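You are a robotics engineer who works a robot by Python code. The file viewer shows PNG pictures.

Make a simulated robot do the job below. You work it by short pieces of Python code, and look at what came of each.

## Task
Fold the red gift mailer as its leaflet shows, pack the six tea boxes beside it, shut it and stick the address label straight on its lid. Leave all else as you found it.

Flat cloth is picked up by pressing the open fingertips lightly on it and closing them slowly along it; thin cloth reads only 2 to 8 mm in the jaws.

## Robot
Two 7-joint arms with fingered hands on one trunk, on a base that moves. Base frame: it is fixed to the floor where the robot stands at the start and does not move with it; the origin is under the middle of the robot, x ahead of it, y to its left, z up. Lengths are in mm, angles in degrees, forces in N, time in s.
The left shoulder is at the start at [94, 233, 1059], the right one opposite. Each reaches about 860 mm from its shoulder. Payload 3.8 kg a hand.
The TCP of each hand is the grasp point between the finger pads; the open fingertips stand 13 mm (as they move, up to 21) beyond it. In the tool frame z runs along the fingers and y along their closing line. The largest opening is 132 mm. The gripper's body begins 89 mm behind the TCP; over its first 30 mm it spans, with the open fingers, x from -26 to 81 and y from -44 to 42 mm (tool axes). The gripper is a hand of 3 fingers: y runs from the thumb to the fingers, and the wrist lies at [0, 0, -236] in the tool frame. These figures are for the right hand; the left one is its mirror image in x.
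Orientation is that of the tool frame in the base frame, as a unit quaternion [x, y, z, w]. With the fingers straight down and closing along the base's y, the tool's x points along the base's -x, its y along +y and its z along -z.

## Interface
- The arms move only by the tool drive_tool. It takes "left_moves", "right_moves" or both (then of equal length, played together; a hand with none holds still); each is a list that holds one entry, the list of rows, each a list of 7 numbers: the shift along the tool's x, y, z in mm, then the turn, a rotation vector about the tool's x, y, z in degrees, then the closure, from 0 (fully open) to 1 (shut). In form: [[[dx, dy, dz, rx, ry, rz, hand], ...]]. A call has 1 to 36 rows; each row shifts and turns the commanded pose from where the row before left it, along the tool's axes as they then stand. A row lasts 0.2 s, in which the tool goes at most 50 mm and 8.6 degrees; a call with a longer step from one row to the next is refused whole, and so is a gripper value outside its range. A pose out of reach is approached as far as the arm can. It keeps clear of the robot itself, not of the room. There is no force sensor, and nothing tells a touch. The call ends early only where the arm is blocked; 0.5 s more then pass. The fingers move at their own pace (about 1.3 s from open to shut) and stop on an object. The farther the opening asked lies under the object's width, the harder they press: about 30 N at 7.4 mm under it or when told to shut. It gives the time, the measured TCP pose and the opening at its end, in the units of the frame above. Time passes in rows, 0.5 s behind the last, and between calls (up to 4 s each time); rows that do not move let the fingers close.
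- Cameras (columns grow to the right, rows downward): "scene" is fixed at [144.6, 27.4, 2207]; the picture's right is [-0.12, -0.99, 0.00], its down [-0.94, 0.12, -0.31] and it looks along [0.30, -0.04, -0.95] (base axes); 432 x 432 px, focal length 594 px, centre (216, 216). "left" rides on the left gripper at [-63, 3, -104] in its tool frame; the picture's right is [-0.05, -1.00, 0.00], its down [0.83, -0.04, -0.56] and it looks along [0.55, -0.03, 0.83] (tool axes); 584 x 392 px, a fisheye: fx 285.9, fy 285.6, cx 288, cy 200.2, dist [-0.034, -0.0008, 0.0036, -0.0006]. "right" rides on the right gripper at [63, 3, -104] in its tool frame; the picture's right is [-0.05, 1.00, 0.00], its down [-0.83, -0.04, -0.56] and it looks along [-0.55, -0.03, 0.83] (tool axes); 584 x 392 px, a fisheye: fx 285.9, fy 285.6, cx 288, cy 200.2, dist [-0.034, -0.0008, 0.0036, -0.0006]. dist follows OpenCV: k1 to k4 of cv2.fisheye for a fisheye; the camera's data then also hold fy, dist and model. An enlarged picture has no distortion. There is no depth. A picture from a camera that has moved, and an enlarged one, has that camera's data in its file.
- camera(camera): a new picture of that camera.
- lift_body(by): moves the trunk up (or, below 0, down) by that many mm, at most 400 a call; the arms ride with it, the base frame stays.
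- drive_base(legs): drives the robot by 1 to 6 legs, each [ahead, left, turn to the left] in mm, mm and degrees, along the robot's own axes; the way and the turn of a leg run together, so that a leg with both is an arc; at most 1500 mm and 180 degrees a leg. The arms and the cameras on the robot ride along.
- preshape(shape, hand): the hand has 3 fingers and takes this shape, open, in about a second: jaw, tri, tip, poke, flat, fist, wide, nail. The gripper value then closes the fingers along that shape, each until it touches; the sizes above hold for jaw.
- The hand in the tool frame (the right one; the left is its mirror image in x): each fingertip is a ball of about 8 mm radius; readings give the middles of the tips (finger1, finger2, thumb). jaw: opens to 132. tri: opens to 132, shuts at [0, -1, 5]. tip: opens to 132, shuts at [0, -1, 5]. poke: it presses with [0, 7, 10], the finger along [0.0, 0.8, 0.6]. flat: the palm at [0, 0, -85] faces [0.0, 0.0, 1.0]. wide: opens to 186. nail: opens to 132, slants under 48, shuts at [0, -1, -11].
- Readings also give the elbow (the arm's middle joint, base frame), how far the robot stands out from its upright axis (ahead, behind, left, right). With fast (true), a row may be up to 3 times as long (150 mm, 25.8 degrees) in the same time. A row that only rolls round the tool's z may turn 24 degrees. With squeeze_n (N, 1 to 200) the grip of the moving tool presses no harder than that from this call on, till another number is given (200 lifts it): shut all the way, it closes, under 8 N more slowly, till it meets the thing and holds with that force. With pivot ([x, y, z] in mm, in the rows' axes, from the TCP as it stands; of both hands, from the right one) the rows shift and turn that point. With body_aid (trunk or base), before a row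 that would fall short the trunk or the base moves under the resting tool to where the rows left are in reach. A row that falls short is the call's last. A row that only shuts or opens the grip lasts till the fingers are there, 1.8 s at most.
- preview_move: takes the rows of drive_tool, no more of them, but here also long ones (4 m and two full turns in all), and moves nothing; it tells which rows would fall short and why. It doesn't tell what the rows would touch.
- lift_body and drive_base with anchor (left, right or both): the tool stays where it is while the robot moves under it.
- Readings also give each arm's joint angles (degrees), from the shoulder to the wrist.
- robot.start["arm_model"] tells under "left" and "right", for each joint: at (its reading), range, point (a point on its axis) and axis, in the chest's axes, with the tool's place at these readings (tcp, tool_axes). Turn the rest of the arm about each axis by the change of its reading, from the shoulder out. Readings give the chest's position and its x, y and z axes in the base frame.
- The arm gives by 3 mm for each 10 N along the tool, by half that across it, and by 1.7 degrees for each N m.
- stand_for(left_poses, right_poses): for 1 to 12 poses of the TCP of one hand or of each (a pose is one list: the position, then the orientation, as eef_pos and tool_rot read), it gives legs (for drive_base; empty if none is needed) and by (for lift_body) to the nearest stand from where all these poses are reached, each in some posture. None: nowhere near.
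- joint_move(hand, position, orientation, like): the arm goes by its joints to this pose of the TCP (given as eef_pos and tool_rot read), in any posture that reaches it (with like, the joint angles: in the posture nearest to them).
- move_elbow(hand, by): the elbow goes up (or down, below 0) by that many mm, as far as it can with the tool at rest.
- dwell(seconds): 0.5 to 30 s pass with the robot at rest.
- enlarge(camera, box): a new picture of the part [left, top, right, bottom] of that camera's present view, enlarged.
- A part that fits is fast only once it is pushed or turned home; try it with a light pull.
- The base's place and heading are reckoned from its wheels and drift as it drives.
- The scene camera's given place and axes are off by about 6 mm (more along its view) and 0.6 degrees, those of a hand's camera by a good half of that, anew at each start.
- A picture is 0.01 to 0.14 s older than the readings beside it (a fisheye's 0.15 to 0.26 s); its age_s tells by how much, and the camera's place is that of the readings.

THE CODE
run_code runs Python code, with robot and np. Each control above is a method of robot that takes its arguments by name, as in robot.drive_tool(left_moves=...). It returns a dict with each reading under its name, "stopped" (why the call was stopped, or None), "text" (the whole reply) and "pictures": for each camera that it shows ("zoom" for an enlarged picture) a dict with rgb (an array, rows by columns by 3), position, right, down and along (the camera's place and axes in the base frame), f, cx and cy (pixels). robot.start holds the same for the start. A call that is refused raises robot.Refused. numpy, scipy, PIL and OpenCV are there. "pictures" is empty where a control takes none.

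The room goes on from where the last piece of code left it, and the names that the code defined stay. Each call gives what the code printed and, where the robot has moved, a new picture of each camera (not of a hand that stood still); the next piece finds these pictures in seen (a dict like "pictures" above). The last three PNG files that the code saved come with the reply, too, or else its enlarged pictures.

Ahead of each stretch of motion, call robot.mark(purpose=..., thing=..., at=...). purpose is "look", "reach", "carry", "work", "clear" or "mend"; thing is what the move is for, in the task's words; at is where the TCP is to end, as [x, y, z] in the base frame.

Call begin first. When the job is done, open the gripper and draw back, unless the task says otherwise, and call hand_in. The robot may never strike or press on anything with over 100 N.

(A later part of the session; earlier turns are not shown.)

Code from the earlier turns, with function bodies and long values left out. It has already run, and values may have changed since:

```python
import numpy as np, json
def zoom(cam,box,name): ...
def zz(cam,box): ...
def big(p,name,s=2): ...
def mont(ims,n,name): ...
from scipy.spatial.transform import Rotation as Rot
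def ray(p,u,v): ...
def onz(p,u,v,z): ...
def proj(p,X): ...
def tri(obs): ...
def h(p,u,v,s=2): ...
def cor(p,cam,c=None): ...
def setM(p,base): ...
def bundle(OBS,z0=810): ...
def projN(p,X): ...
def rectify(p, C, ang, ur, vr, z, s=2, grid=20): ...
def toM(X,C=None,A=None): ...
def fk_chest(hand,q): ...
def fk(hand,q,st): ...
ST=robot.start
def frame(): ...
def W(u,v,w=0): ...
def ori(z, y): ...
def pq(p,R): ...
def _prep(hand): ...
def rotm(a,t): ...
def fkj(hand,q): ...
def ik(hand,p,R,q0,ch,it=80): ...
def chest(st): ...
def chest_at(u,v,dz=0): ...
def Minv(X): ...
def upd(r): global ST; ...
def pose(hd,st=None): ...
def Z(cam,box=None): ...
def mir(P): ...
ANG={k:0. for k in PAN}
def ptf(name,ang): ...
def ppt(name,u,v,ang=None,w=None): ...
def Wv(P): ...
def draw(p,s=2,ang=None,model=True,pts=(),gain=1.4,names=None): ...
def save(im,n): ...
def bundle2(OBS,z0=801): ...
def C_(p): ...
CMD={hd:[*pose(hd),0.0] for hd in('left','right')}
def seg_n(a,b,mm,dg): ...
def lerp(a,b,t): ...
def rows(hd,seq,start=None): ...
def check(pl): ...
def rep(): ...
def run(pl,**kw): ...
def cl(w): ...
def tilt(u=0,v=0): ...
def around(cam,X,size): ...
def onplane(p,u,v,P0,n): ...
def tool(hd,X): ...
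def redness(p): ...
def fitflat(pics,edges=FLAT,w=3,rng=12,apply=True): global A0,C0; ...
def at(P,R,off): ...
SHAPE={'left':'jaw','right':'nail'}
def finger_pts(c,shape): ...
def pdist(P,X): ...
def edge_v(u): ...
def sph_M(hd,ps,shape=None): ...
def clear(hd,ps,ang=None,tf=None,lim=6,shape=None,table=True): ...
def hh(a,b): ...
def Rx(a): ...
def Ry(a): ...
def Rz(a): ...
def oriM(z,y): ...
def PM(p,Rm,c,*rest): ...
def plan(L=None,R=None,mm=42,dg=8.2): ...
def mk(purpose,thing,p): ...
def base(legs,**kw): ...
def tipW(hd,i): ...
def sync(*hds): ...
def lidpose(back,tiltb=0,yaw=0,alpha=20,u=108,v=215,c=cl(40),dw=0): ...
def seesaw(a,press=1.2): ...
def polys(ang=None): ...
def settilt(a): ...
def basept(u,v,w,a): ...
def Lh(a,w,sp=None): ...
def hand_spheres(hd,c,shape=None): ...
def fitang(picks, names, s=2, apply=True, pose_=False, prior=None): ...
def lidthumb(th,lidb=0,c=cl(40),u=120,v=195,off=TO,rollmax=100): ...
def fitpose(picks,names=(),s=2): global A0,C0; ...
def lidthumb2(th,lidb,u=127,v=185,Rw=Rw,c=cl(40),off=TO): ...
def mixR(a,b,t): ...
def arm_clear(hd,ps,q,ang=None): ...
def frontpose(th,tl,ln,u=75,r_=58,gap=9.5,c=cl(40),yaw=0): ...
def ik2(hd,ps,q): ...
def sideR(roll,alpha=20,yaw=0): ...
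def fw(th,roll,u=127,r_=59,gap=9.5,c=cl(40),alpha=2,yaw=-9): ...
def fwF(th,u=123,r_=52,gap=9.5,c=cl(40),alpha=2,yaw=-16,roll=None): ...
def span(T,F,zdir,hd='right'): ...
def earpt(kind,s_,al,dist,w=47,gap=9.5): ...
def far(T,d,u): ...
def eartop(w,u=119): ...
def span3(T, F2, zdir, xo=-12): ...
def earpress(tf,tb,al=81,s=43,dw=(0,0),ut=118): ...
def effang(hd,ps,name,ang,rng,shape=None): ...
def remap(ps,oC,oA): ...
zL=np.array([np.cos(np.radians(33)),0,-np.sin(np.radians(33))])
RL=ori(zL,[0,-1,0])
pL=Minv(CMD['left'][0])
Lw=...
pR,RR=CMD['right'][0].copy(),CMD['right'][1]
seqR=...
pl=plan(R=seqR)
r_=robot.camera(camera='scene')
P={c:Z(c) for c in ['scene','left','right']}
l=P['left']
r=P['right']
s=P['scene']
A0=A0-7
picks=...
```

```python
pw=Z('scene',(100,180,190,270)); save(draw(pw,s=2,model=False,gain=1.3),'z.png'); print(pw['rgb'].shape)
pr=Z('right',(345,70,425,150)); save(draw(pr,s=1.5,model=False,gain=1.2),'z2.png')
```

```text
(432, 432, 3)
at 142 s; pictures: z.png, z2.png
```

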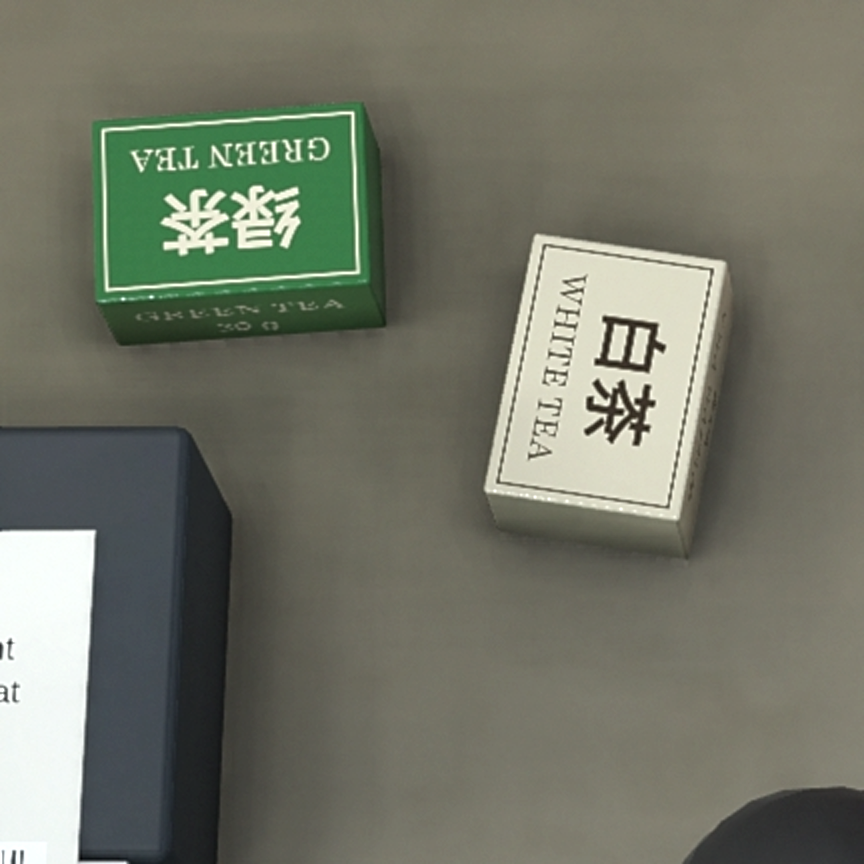

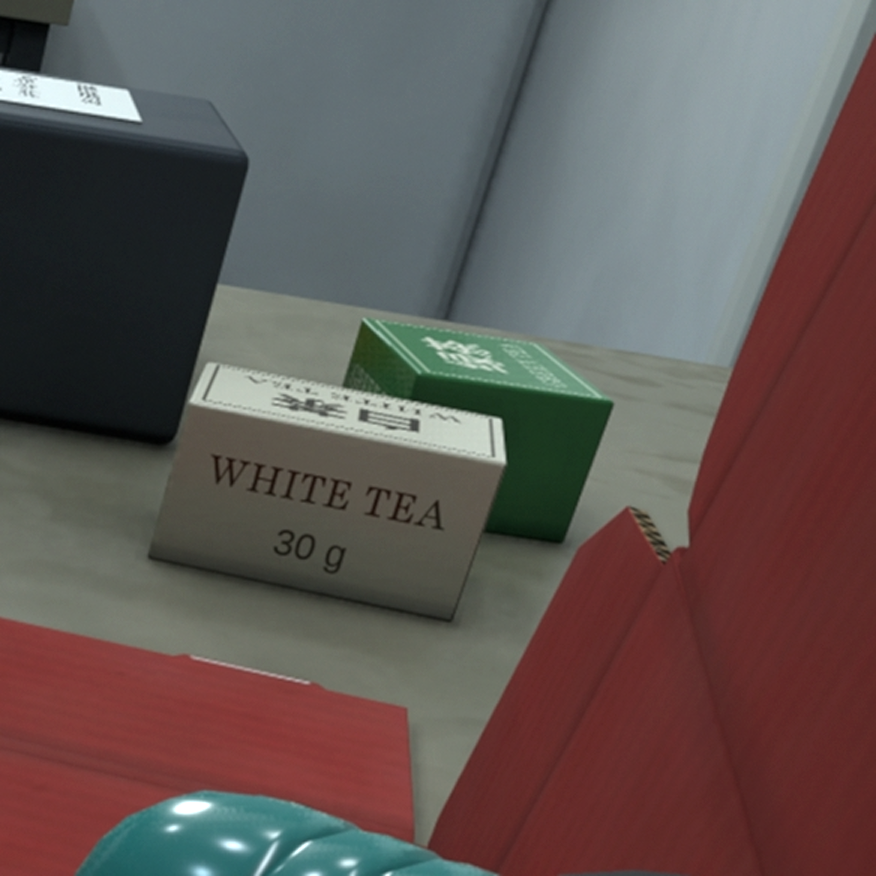

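```python
a=C_(pw);b=C_(pr)
for n,pa,pb in [('w fr top',(681,519),(190,403)),('w br top',(727,261),(506,463)),('w fr bot',(688,556),(149,557)),('w fl top',(485,489),(207,364)),('g br',(364,102),(613,402)),('g fl',(96,301),(363,319))]:
    X,e=tri([h(a,*pa),h(b,*pb,s=1.5)]); print(n,X.round(1),np.round(e,1))
def boxfit(p,px,z=838,s=2):
    X=np.array([onz(*h(C_(p),*q,s=s),z) for q in px]); c=X.mean(0); e1=(X[1]-X[0]+X[2]-X[3])/2; e2=(X[3]-X[0]+X[2]-X[1])/2
    if np.linalg.norm(e1)<np.linalg.norm(e2): e1,e2=e2,e1
    a1=np.degrees(np.arctan2(e1[1],e1[0]));a2=np.degrees(np.arctan2(e2[1],e2[0])); dd=((a2-90-a1+90)%180)-90
    return dict(c=c.round(1),ang=round((a1+dd*0.4+90)%180-90,1),L=round(np.linalg.norm(e1),1),Wd=round(np.linalg.norm(e2),1))
TB={'white':boxfit(pw,[(485,489),(681,519),(727,261),(534,233)]),'green':boxfit(pw,[(96,301),(370,281),(364,102),(92,121)])}
print(TB)
def obst(hd,ps,lim=15,skip=()):
    S,N=hand_spheres(hd,ps[2]); X=ps[0]+S[:,:3]@ps[1].T; out={}
    for n,b in TB.items():
        if n in skip: continue
        Y=(X-[b['c'][0],b['c'][1],819])@Rz(b['ang']); d=np.linalg.norm(np.maximum(abs(Y)-[35,25,19],0),axis=1)-S[:,3]
        if d.min()<lim: out[n+'/'+N[d.argmin()]]=round(d.min(),1)
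    return out
def earpress(tf,tb,al=(81,81),s=43,dw=(0,0),ut=(118,118)):
    a={**ANG,'front':tf,'back':tb,'earFR':al[0],'earBR':al[1]}; o=70
    EF=ppt('earFR',121+s,-(150-3*s/51)-8.5,a); EB=ppt('earBR',121+s,(150-3*s/51)+8.5,a)
    for _ in range(4):
        F,T=finger_pts(cl(o),'jaw'); sf=(F[1,0]-F[0,0])/(F[0,1]-F[1,1]); st=-(T[1,0]-T[0,0])/(T[0,1]-T[1,1])
        Tt=np.array([ut[0],EF[1]+st*(EF[0]-ut[0]),EF[2]+dw[0]]); Ft=np.array([ut[1],EB[1]-sf*(EB[0]-ut[1]),EB[2]+dw[1]])
        ps=span3(Tt,Ft,[-1,0,0]); o=132*(1-ps[2])
    return ps
pit=40; zL=np.array([np.cos(np.radians(pit)),0,-np.sin(np.radians(pit))]); RL=ori(zL,[0,-1,0])
pL=Minv(CMD['left'][0]); R0=CMD['left'][1]
pR,RR=CMD['right'][0].copy(),CMD['right'][1]; kw=dict(al=(77,84),s=40,ut=(115,112))
Lw=[(W(*(pL+[-10,-4,28])),R0,cl(75)),(W(-130,-62,98),mixR(R0,RL,0.3),cl(95)),(W(-175,-30,105),mixR(R0,RL,0.7),cl(115)),(W(-200,0,85),RL,0.0),None,None,None,None,None,None]
Rw=[None,(pR+[0,0,13],RR,cl(72)),earpress(80,77,dw=(6,6),**kw),earpress(80,77,dw=(3,3),**kw),earpress(80,77,dw=(-3.5,-3.5),**kw),earpress(81,78,dw=(-5,-5),**kw)]
for k in np.linspace(0,1,5)[1:]:
    Rw.append(earpress(81+(88-81)*k,78+(86.5-78)*k,dw=(-5,-5),al=(77+5*k,84),s=40,ut=(115-2*k,112)))
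pl=plan(L=Lw,R=Rw); Ar={**ANG,'front':81,'back':78,'earFR':77}
for a_,b_ in zip(pl['left'],pl['right']): print(Minv(a_[0]).round(0),clear('left',a_,lim=10),obst('left',a_),'|',Minv(b_[0]).round(0),round(132*(1-b_[2])),clear('right',b_,Ar,lim=3))
check(pl)
```

```text
w fr top [563.   87.1 835.1] [0.3 0.3]
w br top [630.2  69.  835.5] [0.2 0.2]
w fr bot [563.3  87.7 800. ] [0.4 0.4]
w fl top [576.4 135.6 835.1] [0.5 0.5]
g br [684.4 158.  835.5] [0.1 0.1]
g fl [638.2 230.2 835.2] [0.2 0.2]
{'white': {'c': array([602.7, 102.1, 838. ]), 'ang': np.float64(-15.3), 'L': np.float64(69.4), 'Wd': np.float64(50.2)}, 'green': {'c': array([660.5, 193.8, 838. ]), 'ang': np.float64(87.7), 'L': np.float64(69.9), 'Wd': np.float64(49.0)}}
[-106.  -72.   70.] {} {} | [128.  11.  80.] 61 {'earFR/thtip': -5.6, 'earFR/thl0': -2.4, 'earBR/f2l0': -9.0, 'earBR/f2l1': 1.1}
[-130.  -62.   98.] {} {} | [128.  11.  93.] 72 {}
[-145.  -51.  100.] {} {} | [125.   8.  94.] 78 {'earFR/thtip': 2.3, 'earFR/thl0': 2.4}
[-160.  -41.  103.] {} {} | [121.   5.  95.] 85 {}
[-175.  -30.  105.] {} {} | [118.   3.  95.] 91 {}
[-188.  -15.   95.] {} {} | [118.   3.  94.] 91 {}
[-200.    0.   85.] {'earFL/f1tip': 9.4} {} | [118.   3.  92.] 91 {'earFR/thl0': 1.7, 'earBR/f2l0': 2.3}
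[-200.    0.   85.] {'earFL/f1tip': 9.4} {} | [118.   3.  86.] 91 {'earFR/thl0': -4.6, 'earBR/f2l0': -4.0}
[-200.    0.   85.] {'earFL/f1tip': 9.4} {} | [118.   3.  84.] 88 {'earFR/thl0': -6.7, 'earFR/thl1': 2.9, 'earBR/f2l0': -5.8}
[-200.    0.   85.] {'earFL/f1tip': 9.4} {} | [117.   2.  83.] 80 {'earFR/thl0': -8.2, 'earFR/thl1': 1.5, 'earBR/f2l0': -6.6}
[-200.    0.   85.] {'earFL/f1tip': 9.4} {} | [117.   2.  82.] 73 {'earFR/thl0': -8.7, 'earFR/thl1': 0.3, 'earBR/f2l0': -7.0}
[-200.    0.   85.] {'earFL/f1tip': 9.4} {} | [117.   1.  81.] 66 {'earFR/thl0': -7.7, 'earFR/thl1': -0.8, 'earBR/f2l0': -7.2}
[-200.    0.   85.] {'earFL/f1tip': 9.4} {} | [117.   0.  80.] 59 {'earFR/thl0': -8.1, 'earFR/thl1': -1.9, 'earBR/f2l0': -7.8}
left 13 rows; ik err 0.0 margin 20 q [ 98.  85. -74.  90. -33.  70.   5.] elbow [-448. -288.  282.]
right 13 rows; ik err 0.0 margin 31 q [ 38.  29.   9. 109. 109. -73.  21.] elbow [ 436. -258.  -40.]
every row is in reach
left fingertips at the last pose, as now bent (base frame): [[471.0, -45.0, 871.0], [465.0, -60.0, 889.0], [543.0, -73.0, 881.0]]
right fingertips at the last pose, as now bent (base frame): [[456.0, -368.0, 898.0], [460.0, -369.0, 875.0], [385.0, -350.0, 874.0]]
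at 142 s; pictures: scene
```

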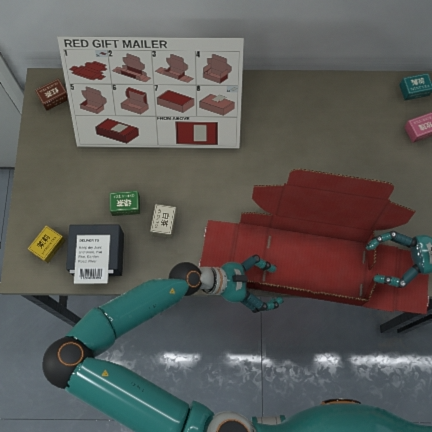

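```python
for n in TB: TB[n]['c'][2]=835.3
Lw[3]=(W(-200,0,90),RL,0.0)
pl=plan(L=Lw,R=Rw)
mk('mend','mailer ears',Lw[3][0])
run(pl)
upd(robot.preshape(shape='wide',hand='left')); SHAPE['left']='wide'; CMD['left'][2]=0.0; rep()
ANG.update(front=89,back=90,earFR=80)
P={c:Z(c) for c in ['scene','left','right']}
for c in P: save(draw(P[c]),'s_'+c+'.png')
```

```text
t 144.7
left M [-197.6   -1.3   89.9] err [ 2.4 -1.3 -0.1] rot [-0.2  0.1 -0. ] w 131.4 q [104.  86. -81.  90. -30.  69.   3.]
   tips [[-201.5, -75.6, 78.3], [-185.4, -75.1, 96.4], [-194.4, 73.6, 86.7]] tool [[-11.6, 74.2, 4.7], [12.6, 73.8, 5.3], [-0.2, -74.9, 4.3]]
right M [117.2   2.   85.8] err [0.5 1.5 5.8] rot [-0.1  0.6 -0.2] w 48.5 q [ 39.  54. -12. 109. 135. -49.   4.]
   tips [[111.7, 34.6, 103.3], [111.3, 38.3, 79.6], [114.0, -25.6, 80.8]] tool [[11.8, 35.1, 5.3], [-12.2, 34.8, 5.5], [-0.4, -28.0, 3.4]]
left M [-197.5   -1.4   89.6] err [ 2.5 -1.4 -0.4] rot [-0.2  0.1 -0. ] w 184.1 q [104.  86. -81.  90. -30.  69.   3.]
   tips [[-213.7, -100.8, 88.0], [-199.1, -102.8, 106.2], [-208.6, 100.6, 99.2]] tool [[-11.9, 99.4, -11.0], [11.4, 101.4, -11.6], [0.5, -102.0, -14.9]]
right M [116.8   2.1  86.3] err [0.1 1.6 6.3] rot [-0.1  0.8 -0.2] w 63.3 q [ 39.  54. -12. 109. 135. -49.   4.]
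   tips [[111.3, 37.7, 104.7], [111.8, 44.2, 81.3], [112.2, -38.5, 80.0]] tool [[12.1, 38.2, 5.5], [-12.0, 40.7, 4.6], [0.5, -41.1, 4.9]]
at 146 s; pictures: scene, right, left, s_scene.png, s_left.png, s_right.png
```

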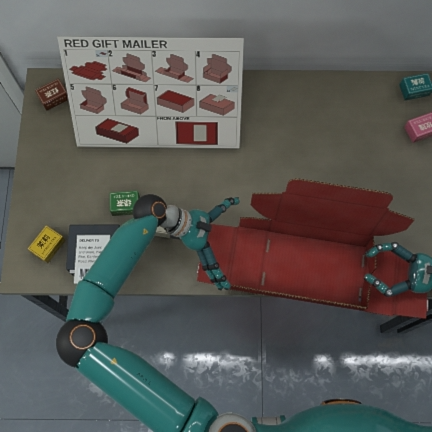

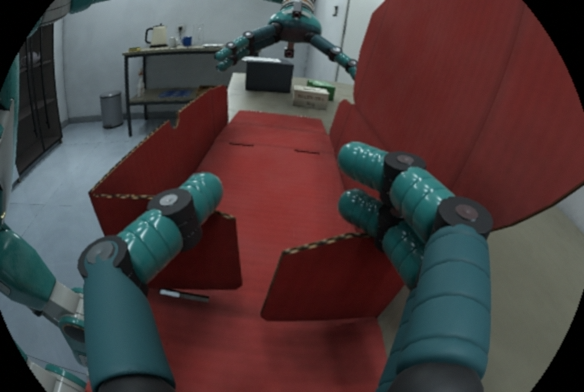

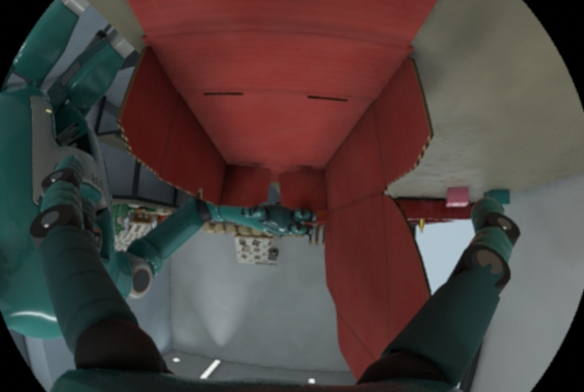

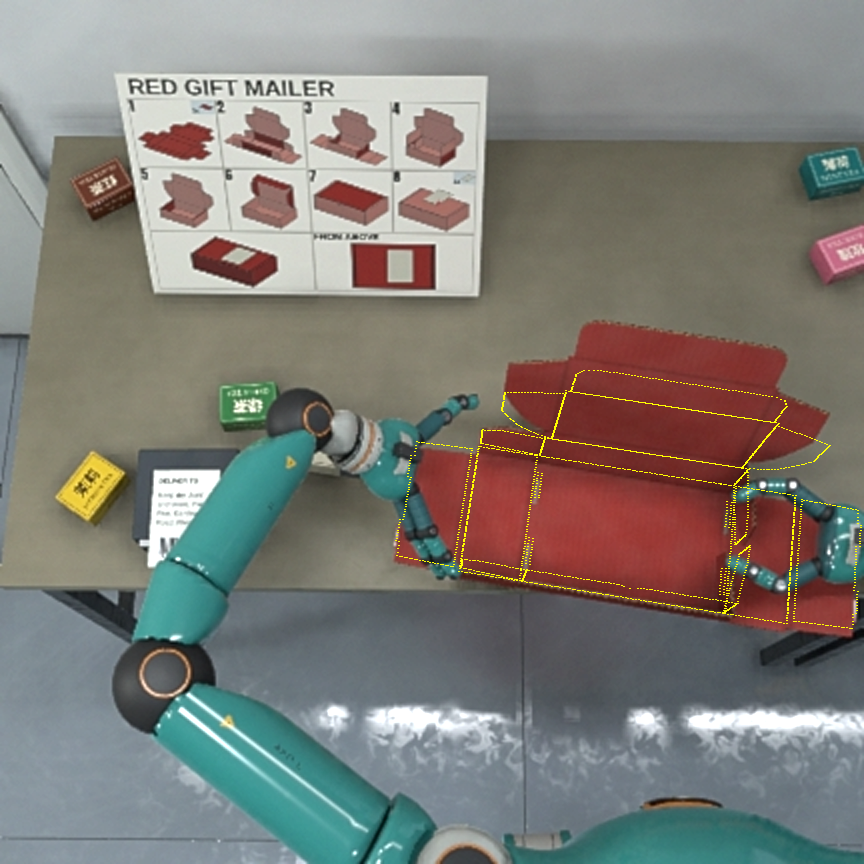

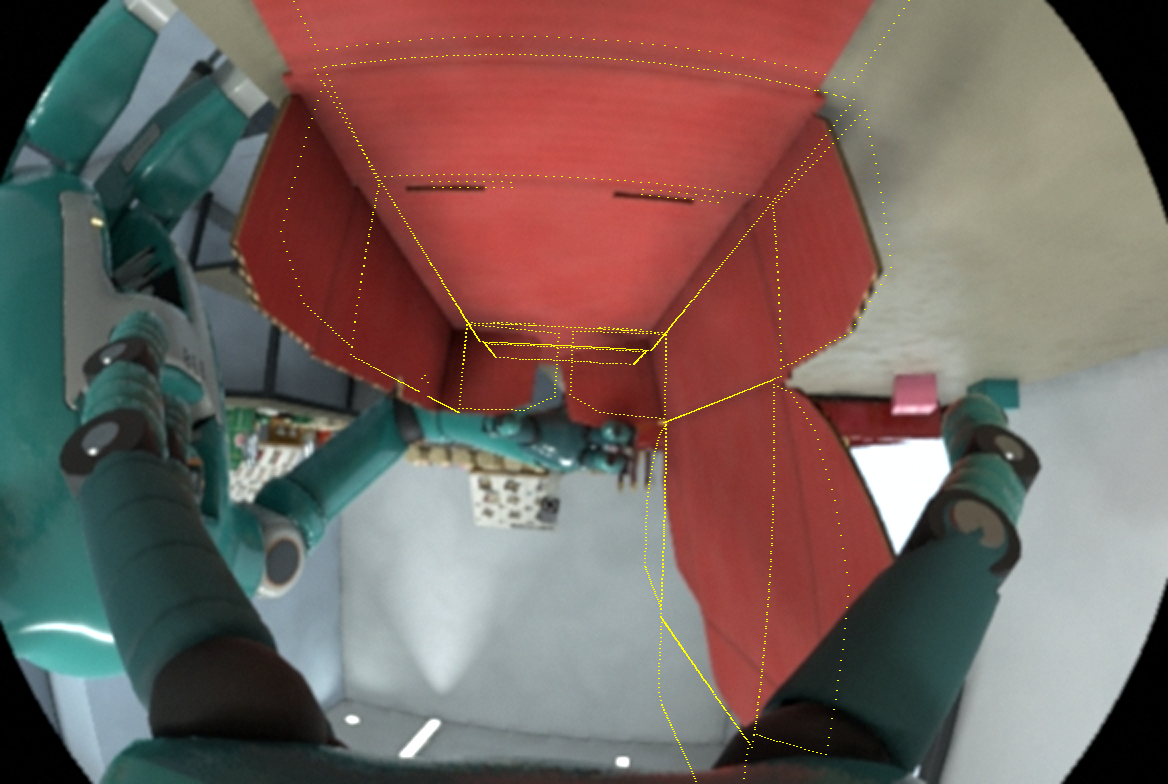

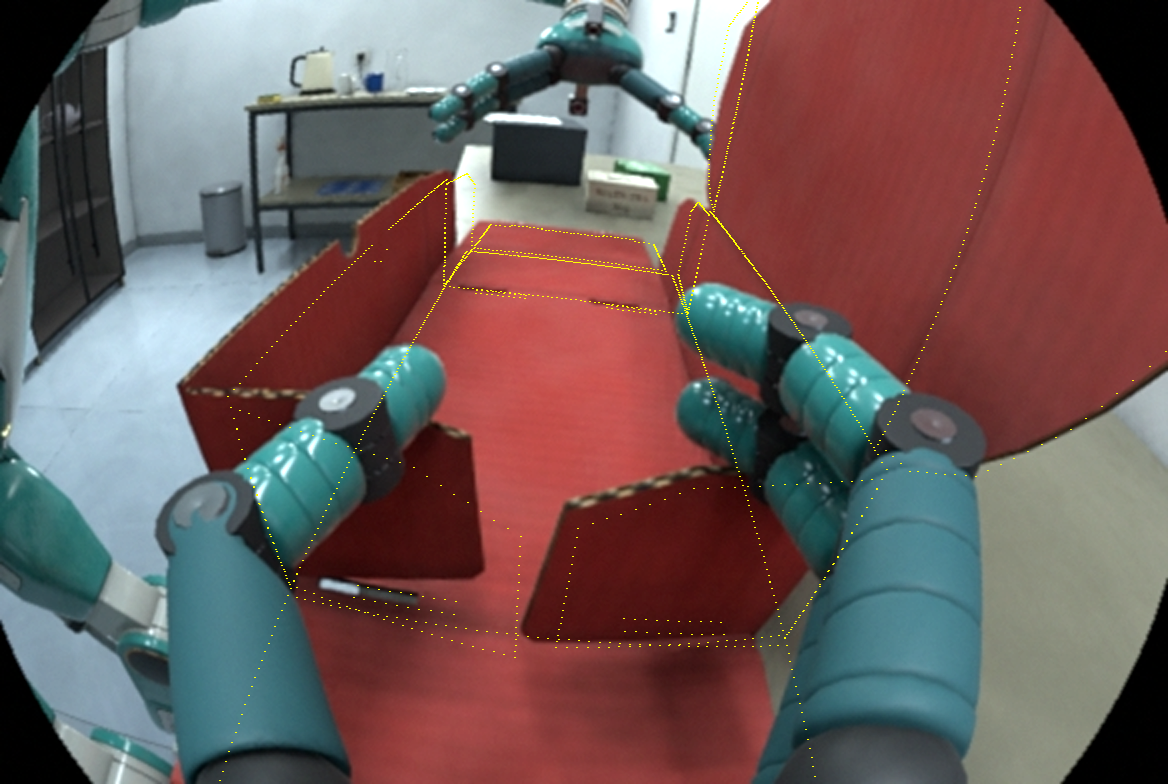

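```python
P={c:Z(c) for c in ['scene','left','right']}
l=P['left'];r=P['right'];s=P['scene']
picks=[(l,(407,188),'base',(-117.5,-58)),(l,(485,188),'base',(-117.5,-26)),(l,(614,194),'base',(-117.5,26)),(l,(693,201),'base',(-117.5,58)),(l,(234,244),'earFL',(-196,-134)),(l,(290,96),'earFL',(-196,-82)),(l,(878,272),'earBL',(-196,134)),(l,(824,116),'earBL',(-196,82)),(l,(284,75),'sideL',(-197.5,-80)),(l,(824,97),'sideL',(-197.5,80)),
 (r,(469,435),'earFR',(196,-134)),(r,(484,576),'earFR',(196,-82)),(r,(567,504),'earBR',(196,134)),(r,(522,636),'earBR',(196,82)),(r,(348,257),'front',(0,-142)),(r,(181,384),'front',(121,-153)),(r,(319,584),'base',(117.5,-58)),(r,(418,600),'base',(117.5,-26)),
 (s,(585,324),'tuck',(-102,369)),(s,(784,352),'tuck',(102,369)),(s,(829,413),'flapR',(177,277)),(s,(507,364),'flapL',(-177,277)),(s,(853,636),'innerR',(275,-73.5))]
for _ in range(2): fitpose(picks,['front','back','earFL','earBL','earFR','earBR','lid'])
rep()
save(draw(r),'s_right.png')
p=around('left',W(121,0,60),130); save(draw(p,s=1.5,gain=1.8),'z2.png')
print(clear('right',pose('right')+(cl(ST['right_width']),),lim=5))
```

```text
{'front': np.float64(84.8), 'back': np.float64(81.6), 'earFL': np.float64(2.6), 'earBL': np.float64(-2.2), 'earFR': np.float64(100.4), 'earBR': np.float64(82.5), 'lid': np.float64(-8.6)} [  1.  -10.7   0.2] res [1.8 2.2 2.4 2.4 2.2 4.5 3.1 4.9 0.3 2.  1.  1.  2.1 1.1 1.8 2.5 2.5 2.3
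 4.6 2.  4.2 2.9 1.4]
C0 [ 441.7 -248.7] A0 -15.7 edge [-98.6 -62.6 -26.5]
{'front': np.float64(84.8), 'back': np.float64(81.6), 'earFL': np.float64(2.6), 'earBL': np.float64(-2.2), 'earFR': np.float64(100.4), 'earBR': np.float64(82.5), 'lid': np.float64(-8.6)} [ 0. -0.  0.] res [1.8 2.2 2.4 2.4 2.2 4.5 3.1 4.9 0.3 2.  1.  1.  2.1 1.1 1.8 2.5 2.5 2.3
 4.6 2.  4.2 2.9 1.4]
C0 [ 441.7 -248.7] A0 -15.7 edge [-98.5 -62.5 -26.5]
left M [-198.5    9.8   89.6] err [ 2.4 -1.4 -0.4] rot [-0.2  0.1 -0. ] w 184.1 q [104.  86. -81.  90. -30.  69.   3.]
   tips [[-214.9, -89.5, 88.0], [-200.4, -91.5, 106.2], [-209.3, 111.9, 99.2]] tool [[-11.9, 99.4, -11.0], [11.4, 101.4, -11.6], [0.5, -102.0, -14.9]]
right M [115.9  12.5  86.3] err [0.1 1.6 6.3] rot [-0.1  0.8 -0.2] w 63.3 q [ 39.  54. -12. 109. 135. -49.   4.]
   tips [[110.4, 48.1, 104.7], [110.9, 54.6, 81.3], [111.1, -28.1, 80.0]] tool [[12.1, 38.2, 5.5], [-12.0, 40.7, 4.6], [0.5, -41.1, 4.9]]
{'earFR/thtip': 0.7, 'earFR/thl0': 0.7, 'earBR/f2l0': -0.7}
at 146 s; pictures: s_right.png, z2.png
```

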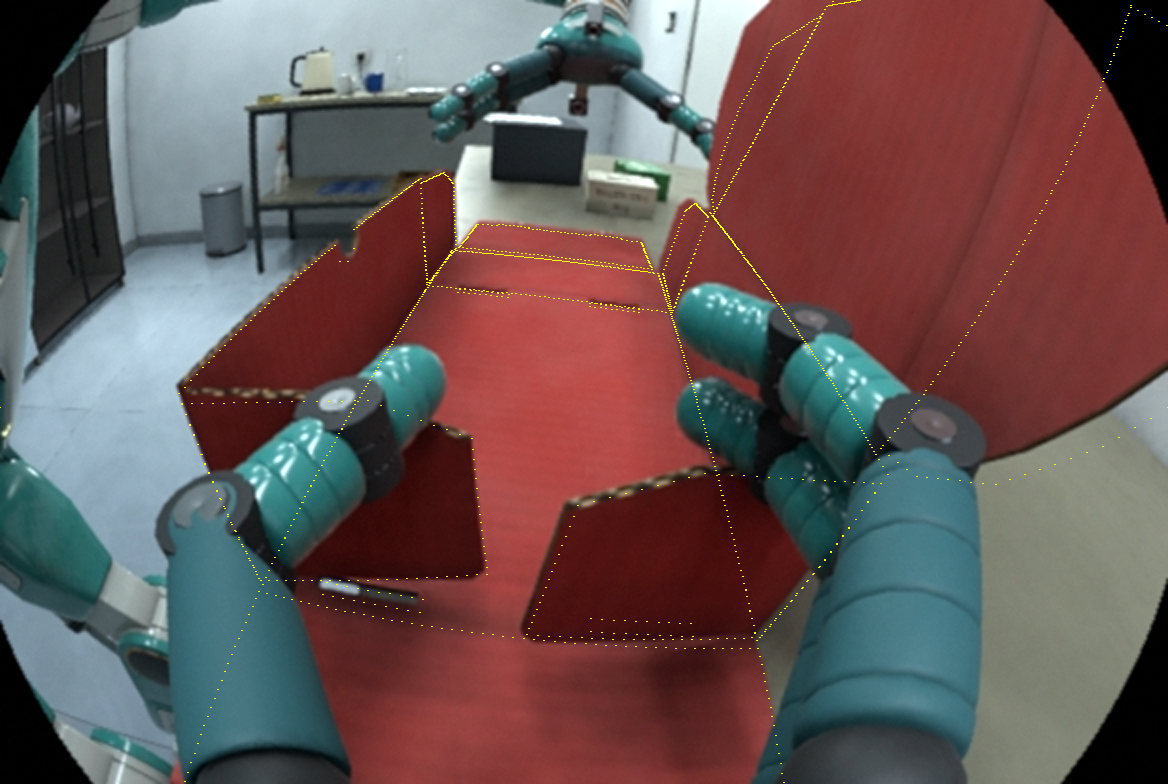

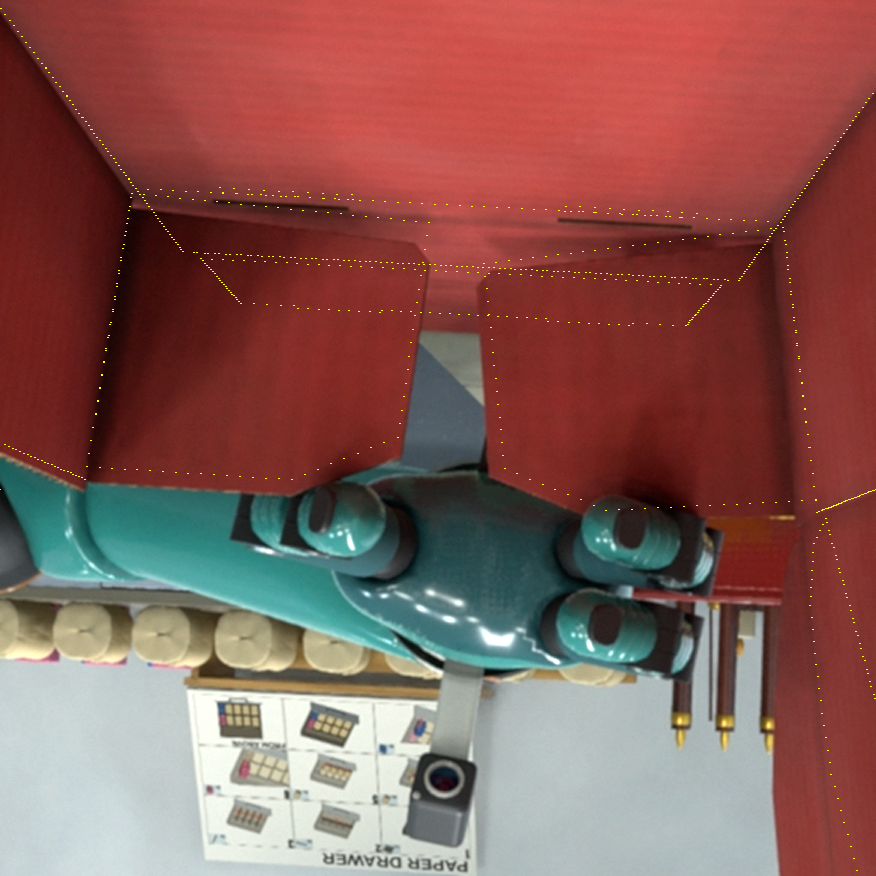

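```python
ANG['lid']=0.0
_fp_old=finger_pts
def finger_pts(c,shape):
    if shape!='wide': return _fp_old(c,shape)
    o=186*(1-c)
    if o<=132: return _fp_old(1-o/132,'jaw')
    F,T=_fp_old(0,'jaw'); k=(o-132)/53.; k2=0.5*k+0.5*k*k
    F2=np.array([[100.4,-11.3],[82,-30.5],[59,-55],[25,-90]]);T2=np.array([[-102,-14.9],[-85,-31.5],[-63,-53.5],[-29,-88]])
    mix=lambda A,B: np.stack([A[:,0]+k*(B[:,0]-A[:,0]),A[:,1]+k2*(B[:,1]-A[:,1])],1)
    return mix(F,F2),mix(T,T2)
def spanW(T,F2,zdir,xo=12):
    T=np.array(T,float);F2=np.array(F2,float); d=np.linalg.norm(F2-T); o=d-17
    for _ in range(6):
        o=min(o,186); Ff,Tt=finger_pts(1-o/186,'wide'); a=np.array([0,*Tt[0]]); b=np.array([xo,*Ff[0]]); o+=d-np.linalg.norm(b-a)
    o=min(o,186)
    Rm=Rot.align_vectors([F2-T,zdir],[b-a,[0,0,1]],weights=[1000,1])[0].as_matrix()
    p=(T+F2)/2-Rm@(a+b)/2; return (W(*p),frame()@Rm,1-o/186)
def earsL(a,s,gap=9.5,w=38): return spanW(earpt('B','L',a,s,w,gap),earpt('F','L',a+2,s,w+9,gap),zL)
S1=[earsL(-1,88,16,58),earsL(-1,74,16),earsL(0,69,10),earsL(8,66),earsL(16,63),earsL(24,60),earsL(32,57)]
A1=[0,0,0,8,16,24,32]
S2=[earsL(a,s) for a,s in[(42,53),(53,50),(65,48),(78,46),(90,45),(102,45),(113,45)]];A2=[42,53,65,78,90,102,113]
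for a,ps in zip(A1+A2,S1+S2):
    print(a,Minv(ps[0]).round(0),round(186*(1-ps[2])),(frame().T@ps[1])[:,1].round(2),clear('left',ps,{**ANG,'earFL':a+2,'earBL':a-(2 if a==0 else 0)},lim=5),obst('left',ps))
check(plan(L=S1+S2))
save(draw(P['scene']),'s_scene.png')
```

```text
0 [-202.    1.   49.] 186 [-0.05 -1.    0.01] {} {}
0 [-189.    1.   30.] 184 [-0.05 -1.    0.01] {'earFL/f2l0': -0.5, 'earBL/thtip': 4.9, 'earBL/thl0': -1.9} {}
0 [-189.    1.   34.] 170 [-0.05 -1.    0.01] {'earFL/f2tip': 0.4, 'earFL/f2l0': -7.5, 'earBL/thtip': -2.1, 'earBL/thl0': -8.1} {}
8 [-192.    1.   38.] 150 [-0.05 -1.    0.01] {'earFL/f1tip': 4.9, 'earFL/f1l0': 4.9, 'earFL/f2tip': -0.0, 'earFL/f2l0': -6.4, 'earBL/thtip': -0.1, 'earBL/thl0': -2.7, 'earBL/thl1': 3.5} {}
16 [-191.    2.   41.] 134 [-0.06 -1.    0.  ] {'earFL/f2tip': -0.0, 'earFL/f2l0': -3.8, 'earBL/thtip': 0.0, 'earBL/thl0': 0.4} {}
24 [-187.    2.   41.] 119 [-0.06 -1.    0.  ] {'earFL/f2tip': 0.0, 'earFL/f2l0': -0.4, 'earBL/thtip': 0.1, 'earBL/thl0': 1.5} {}
32 [-182.    2.   41.] 106 [-0.06 -1.    0.  ] {'earFL/f2tip': 0.0, 'earFL/f2l0': 1.2, 'earBL/thtip': 0.1, 'earBL/thl0': 2.3} {}
42 [-174.    1.   41.] 94 [-0.07 -1.    0.01] {'earFL/f2tip': 0.1, 'earFL/f2l0': 2.6, 'earBL/thtip': 0.2, 'earBL/thl0': 3.1} {}
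53 [-166.    1.   41.] 82 [-0.07 -1.    0.01] {'earFL/f2tip': 0.1, 'earFL/f2l0': 3.6, 'earBL/thtip': 0.2, 'earBL/thl0': 3.6} {}
65 [-157.    1.   41.] 72 [-0.08 -1.    0.01] {'earFL/f2tip': 0.0, 'earFL/f2l0': 4.3, 'earBL/thtip': 0.2, 'earBL/thl0': 3.8} {}
78 [-147.    1.   41.] 65 [-0.09 -1.    0.01] {'earFL/f2tip': 0.0, 'earFL/f2l0': 4.4, 'earBL/thtip': 0.1, 'earBL/thl0': 3.6} {}
90 [-137.    1.   41.] 62 [-0.09 -1.    0.01] {'earFL/f2tip': -0.0, 'earFL/f2l0': 4.1, 'earBL/thtip': 0.0, 'earBL/thl0': 3.3} {}
102 [-128.    1.   41.] 60 [-0.09 -1.    0.01] {'earFL/f2tip': -0.0, 'earFL/f2l0': 3.6, 'earBL/thtip': -0.1, 'earBL/thl0': 2.7} {}
113 [-119.    1.   41.] 62 [-0.09 -1.    0.01] {'earFL/f2tip': -0.1, 'earFL/f2l0': 3.1, 'earBL/thtip': -0.2, 'earBL/thl0': 2.1} {}
left 14 rows; ik err 0.0 margin 46 q [ 96.  77. -75.  96. -38.  61.   8.] elbow [-433. -242.  256.]
every row is in reach
left fingertips at the last pose, as now bent (base frame): [[386.0, -84.0, 838.0], [380.0, -97.0, 857.0], [573.0, -160.0, 848.0]]
at 146 s; pictures: scene, s_scene.png
```

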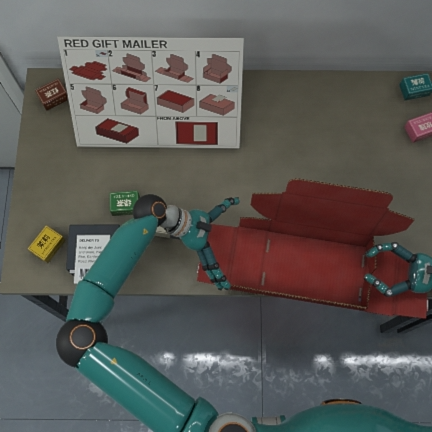

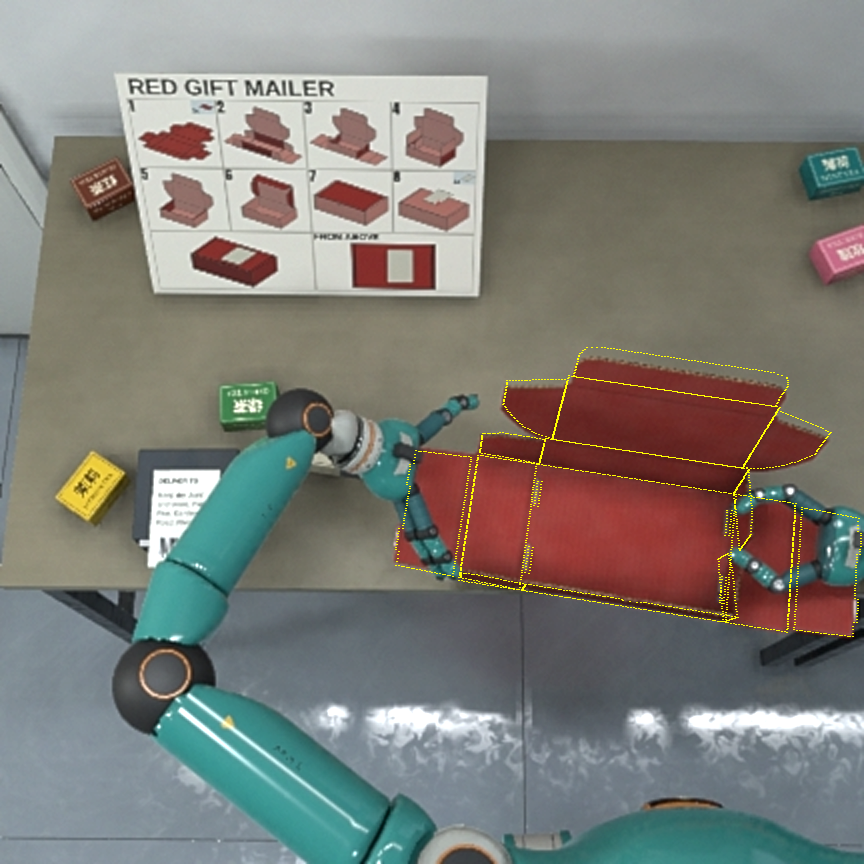

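```python
ANG.update(back=83,lid=2.5)
sync('left')
Rq=S1[3][1]
seq=[(W(-202,2,58),Rq,0.0),(W(-193,2,37),Rq,0.0),(W(-192,1.5,36),Rq,1-168/186)]+S1[3:]
mk('work','mailer left ears',S2[-1][0])
run(plan(L=seq),squeeze_n=10)
ANG.update(earFL=34,earBL=32)
```

```text
t 148.3
left M [-183.1    3.3   40.9] err [-1.5  1.7 -0.1] rot [ 0.2 -0.3  0.3] w 148.3 q [101.  82. -84.  90. -30.  65.  -3.]
   tips [[-190.5, -67.8, 27.8], [-179.2, -75.8, 50.4], [-179.1, 84.9, 41.8]] tool [[-12.2, 71.4, 5.9], [12.7, 78.7, 0.6], [0.2, -81.7, -1.3]]
right M [117.4  11.6  83.8] err [1.7 0.7 3.8] rot [ 0.1  0.5 -0.2] w 53.3 q [ 39.  55. -12. 109. 136. -49.   3.]
   tips [[111.7, 44.4, 101.3], [112.3, 49.1, 78.6], [115.1, -21.4, 78.5]] tool [[11.6, 35.3, 5.6], [-11.5, 36.1, 4.8], [0.4, -33.4, 2.5]]
at 149 s; pictures: scene, right, left
```

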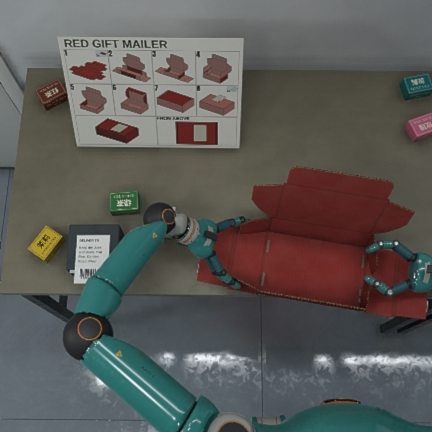

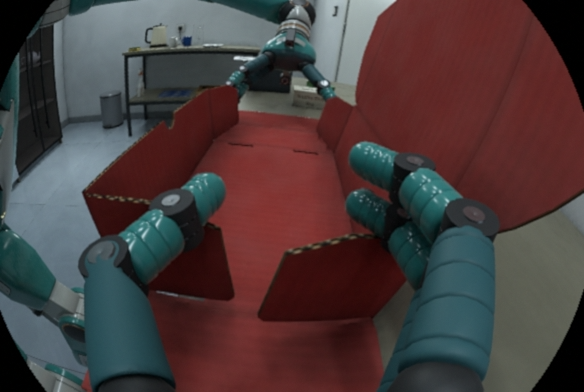

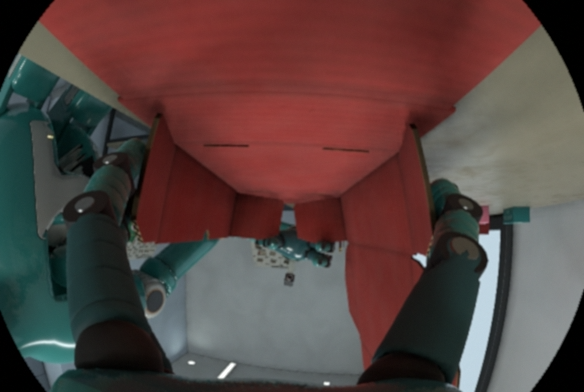

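```python
P={c:Z(c) for c in ['scene','left','right']}
for c in P: save(draw(P[c]),'s_'+c+'.png')
```

```text
at 150 s; pictures: s_scene.png, s_left.png, s_right.png
```

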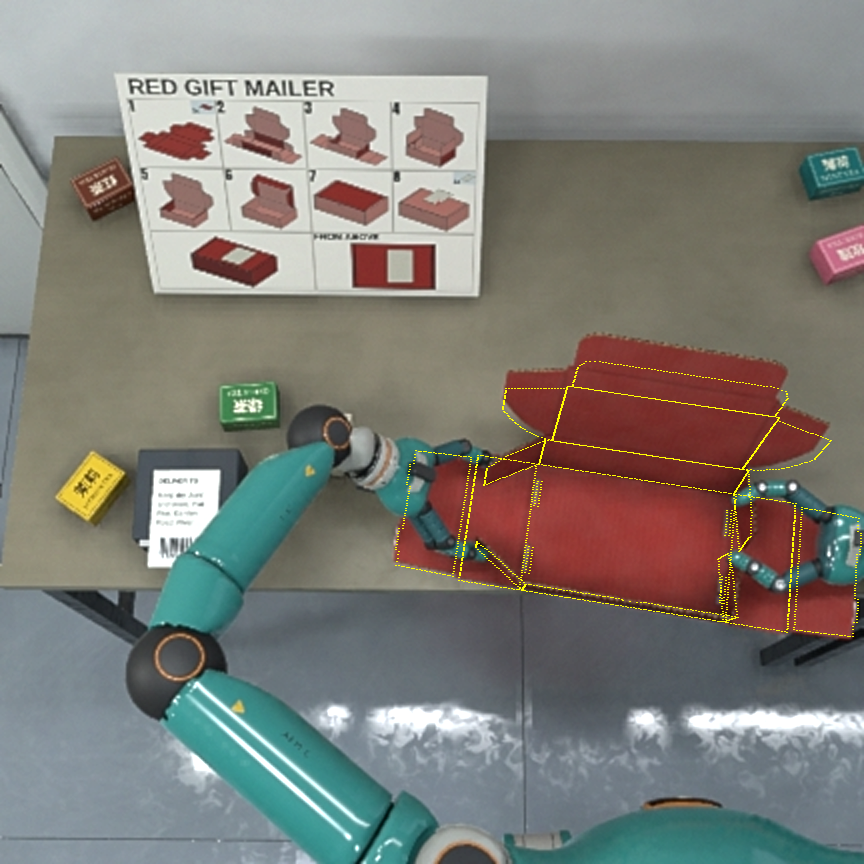

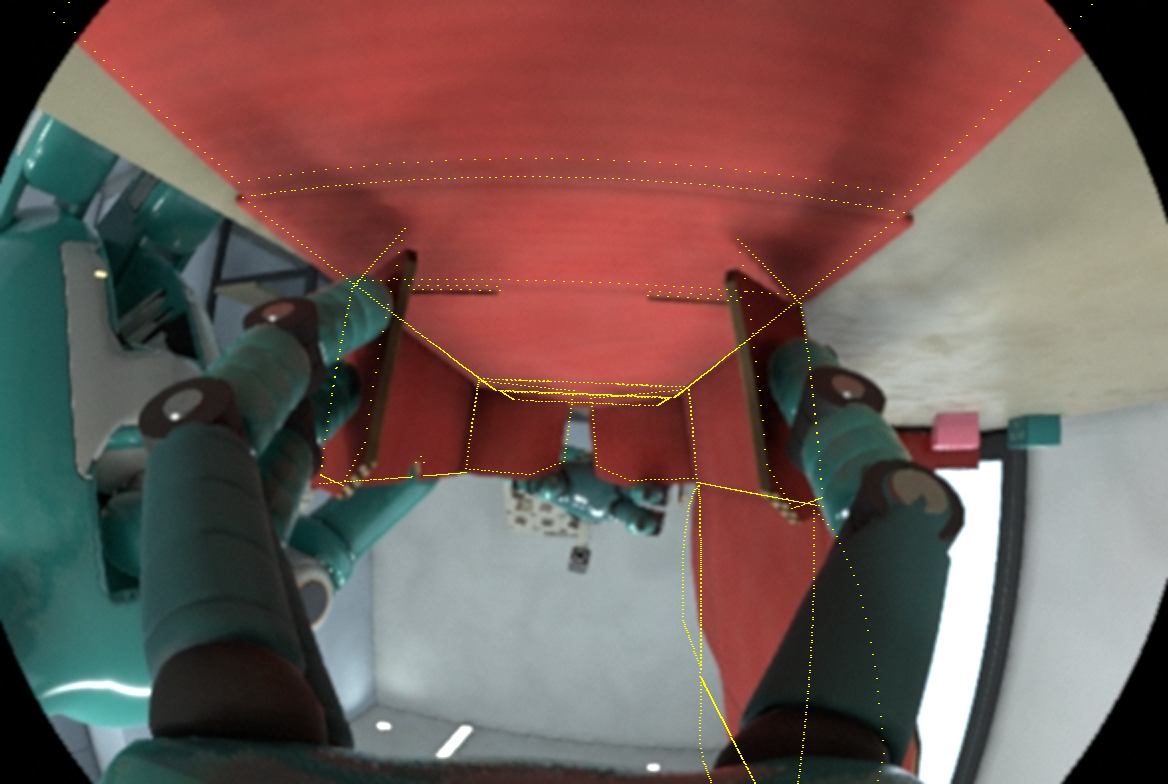

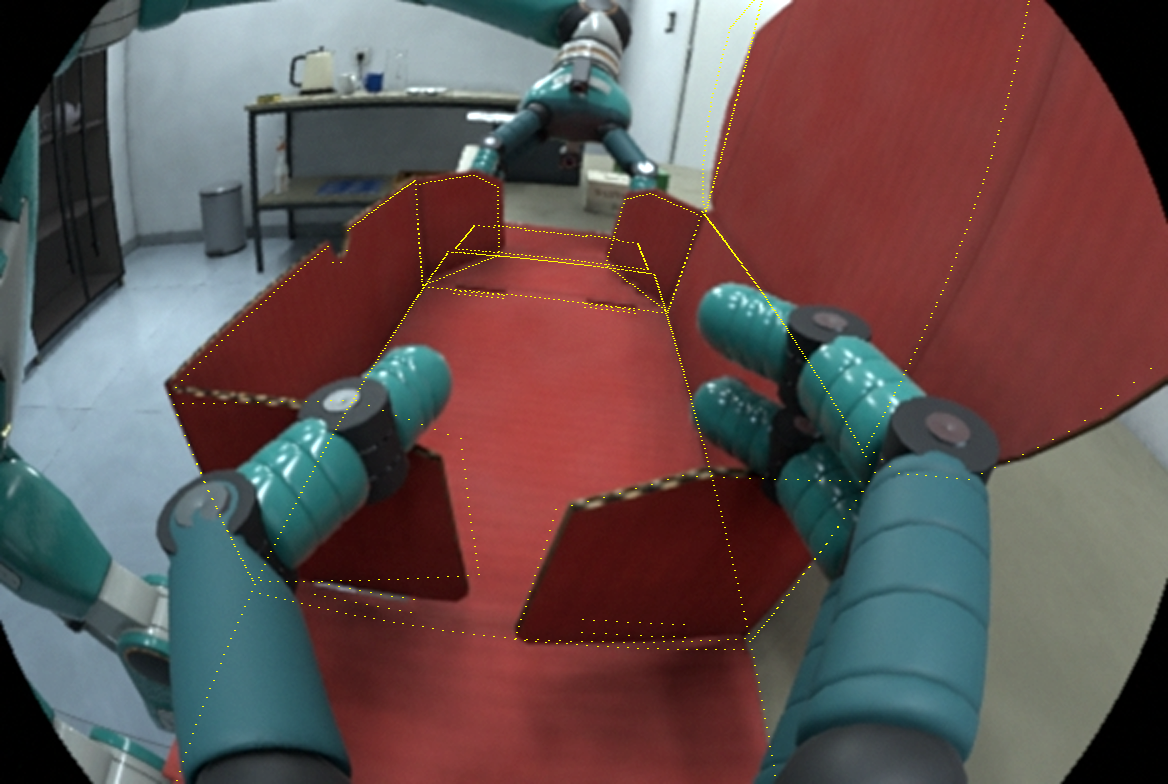

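```python
S2=[earsL(a,s) for a,s in[(42,53),(53,50),(65,48),(78,46),(90,45),(102,45),(113,45)]]
seq=[x+(None,2 if i<3 else 1) for i,x in enumerate(S2)]
run(plan(L=seq))
upd(robot.dwell(seconds=1.5)); rep()
ANG.update(earFL=114,earBL=113)
P={c:Z(c) for c in ['scene','left','right']}
for c in P: save(draw(P[c]),'s_'+c+'.png')
```

```text
t 152.4
left M [-121.6    0.4   41. ] err [-2.7  0.2  0. ] rot [-0.1  0.1  0.2] w 57.6 q [103.  78. -84.  96. -33.  59.   4.]
   tips [[-127.4, -36.0, 28.6], [-114.0, -37.4, 47.1], [-114.8, 37.8, 38.2]] tool [[-11.5, 36.6, 6.1], [11.4, 37.0, 4.7], [0.4, -37.9, 4.3]]
right M [117.3  11.5  83.7] err [1.6 0.6 3.7] rot [0.3 0.5 0.1] w 53.4 q [ 39.  55. -12. 109. 136. -49.   3.]
   tips [[111.5, 44.2, 101.2], [112.5, 49.2, 77.9], [113.3, -21.3, 78.4]] tool [[11.6, 35.3, 5.6], [-12.2, 36.2, 4.3], [0.3, -33.1, 4.3]]
left M [-121.6    0.4   41. ] err [-2.7  0.2  0. ] rot [-0.1  0.1  0.2] w 51.8 q [103.  78. -84.  96. -33.  59.   4.]
   tips [[-128.9, -33.3, 29.1], [-113.1, -33.0, 46.8], [-115.6, 32.3, 37.8]] tool [[-12.2, 34.1, 4.4], [11.5, 32.6, 5.3], [-0.2, -32.3, 4.3]]
right M [117.3  11.5  83.7] err [1.6 0.6 3.7] rot [0.3 0.5 0.1] w 53.3 q [ 39.  55. -12. 109. 136. -49.   3.]
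   tips [[111.5, 44.2, 101.2], [112.5, 49.2, 77.9], [113.3, -21.3, 78.4]] tool [[11.6, 35.3, 5.6], [-12.2, 36.2, 4.3], [0.3, -33.1, 4.3]]
at 154 s; pictures: scene, left, s_scene.png, s_left.png, s_right.png
```

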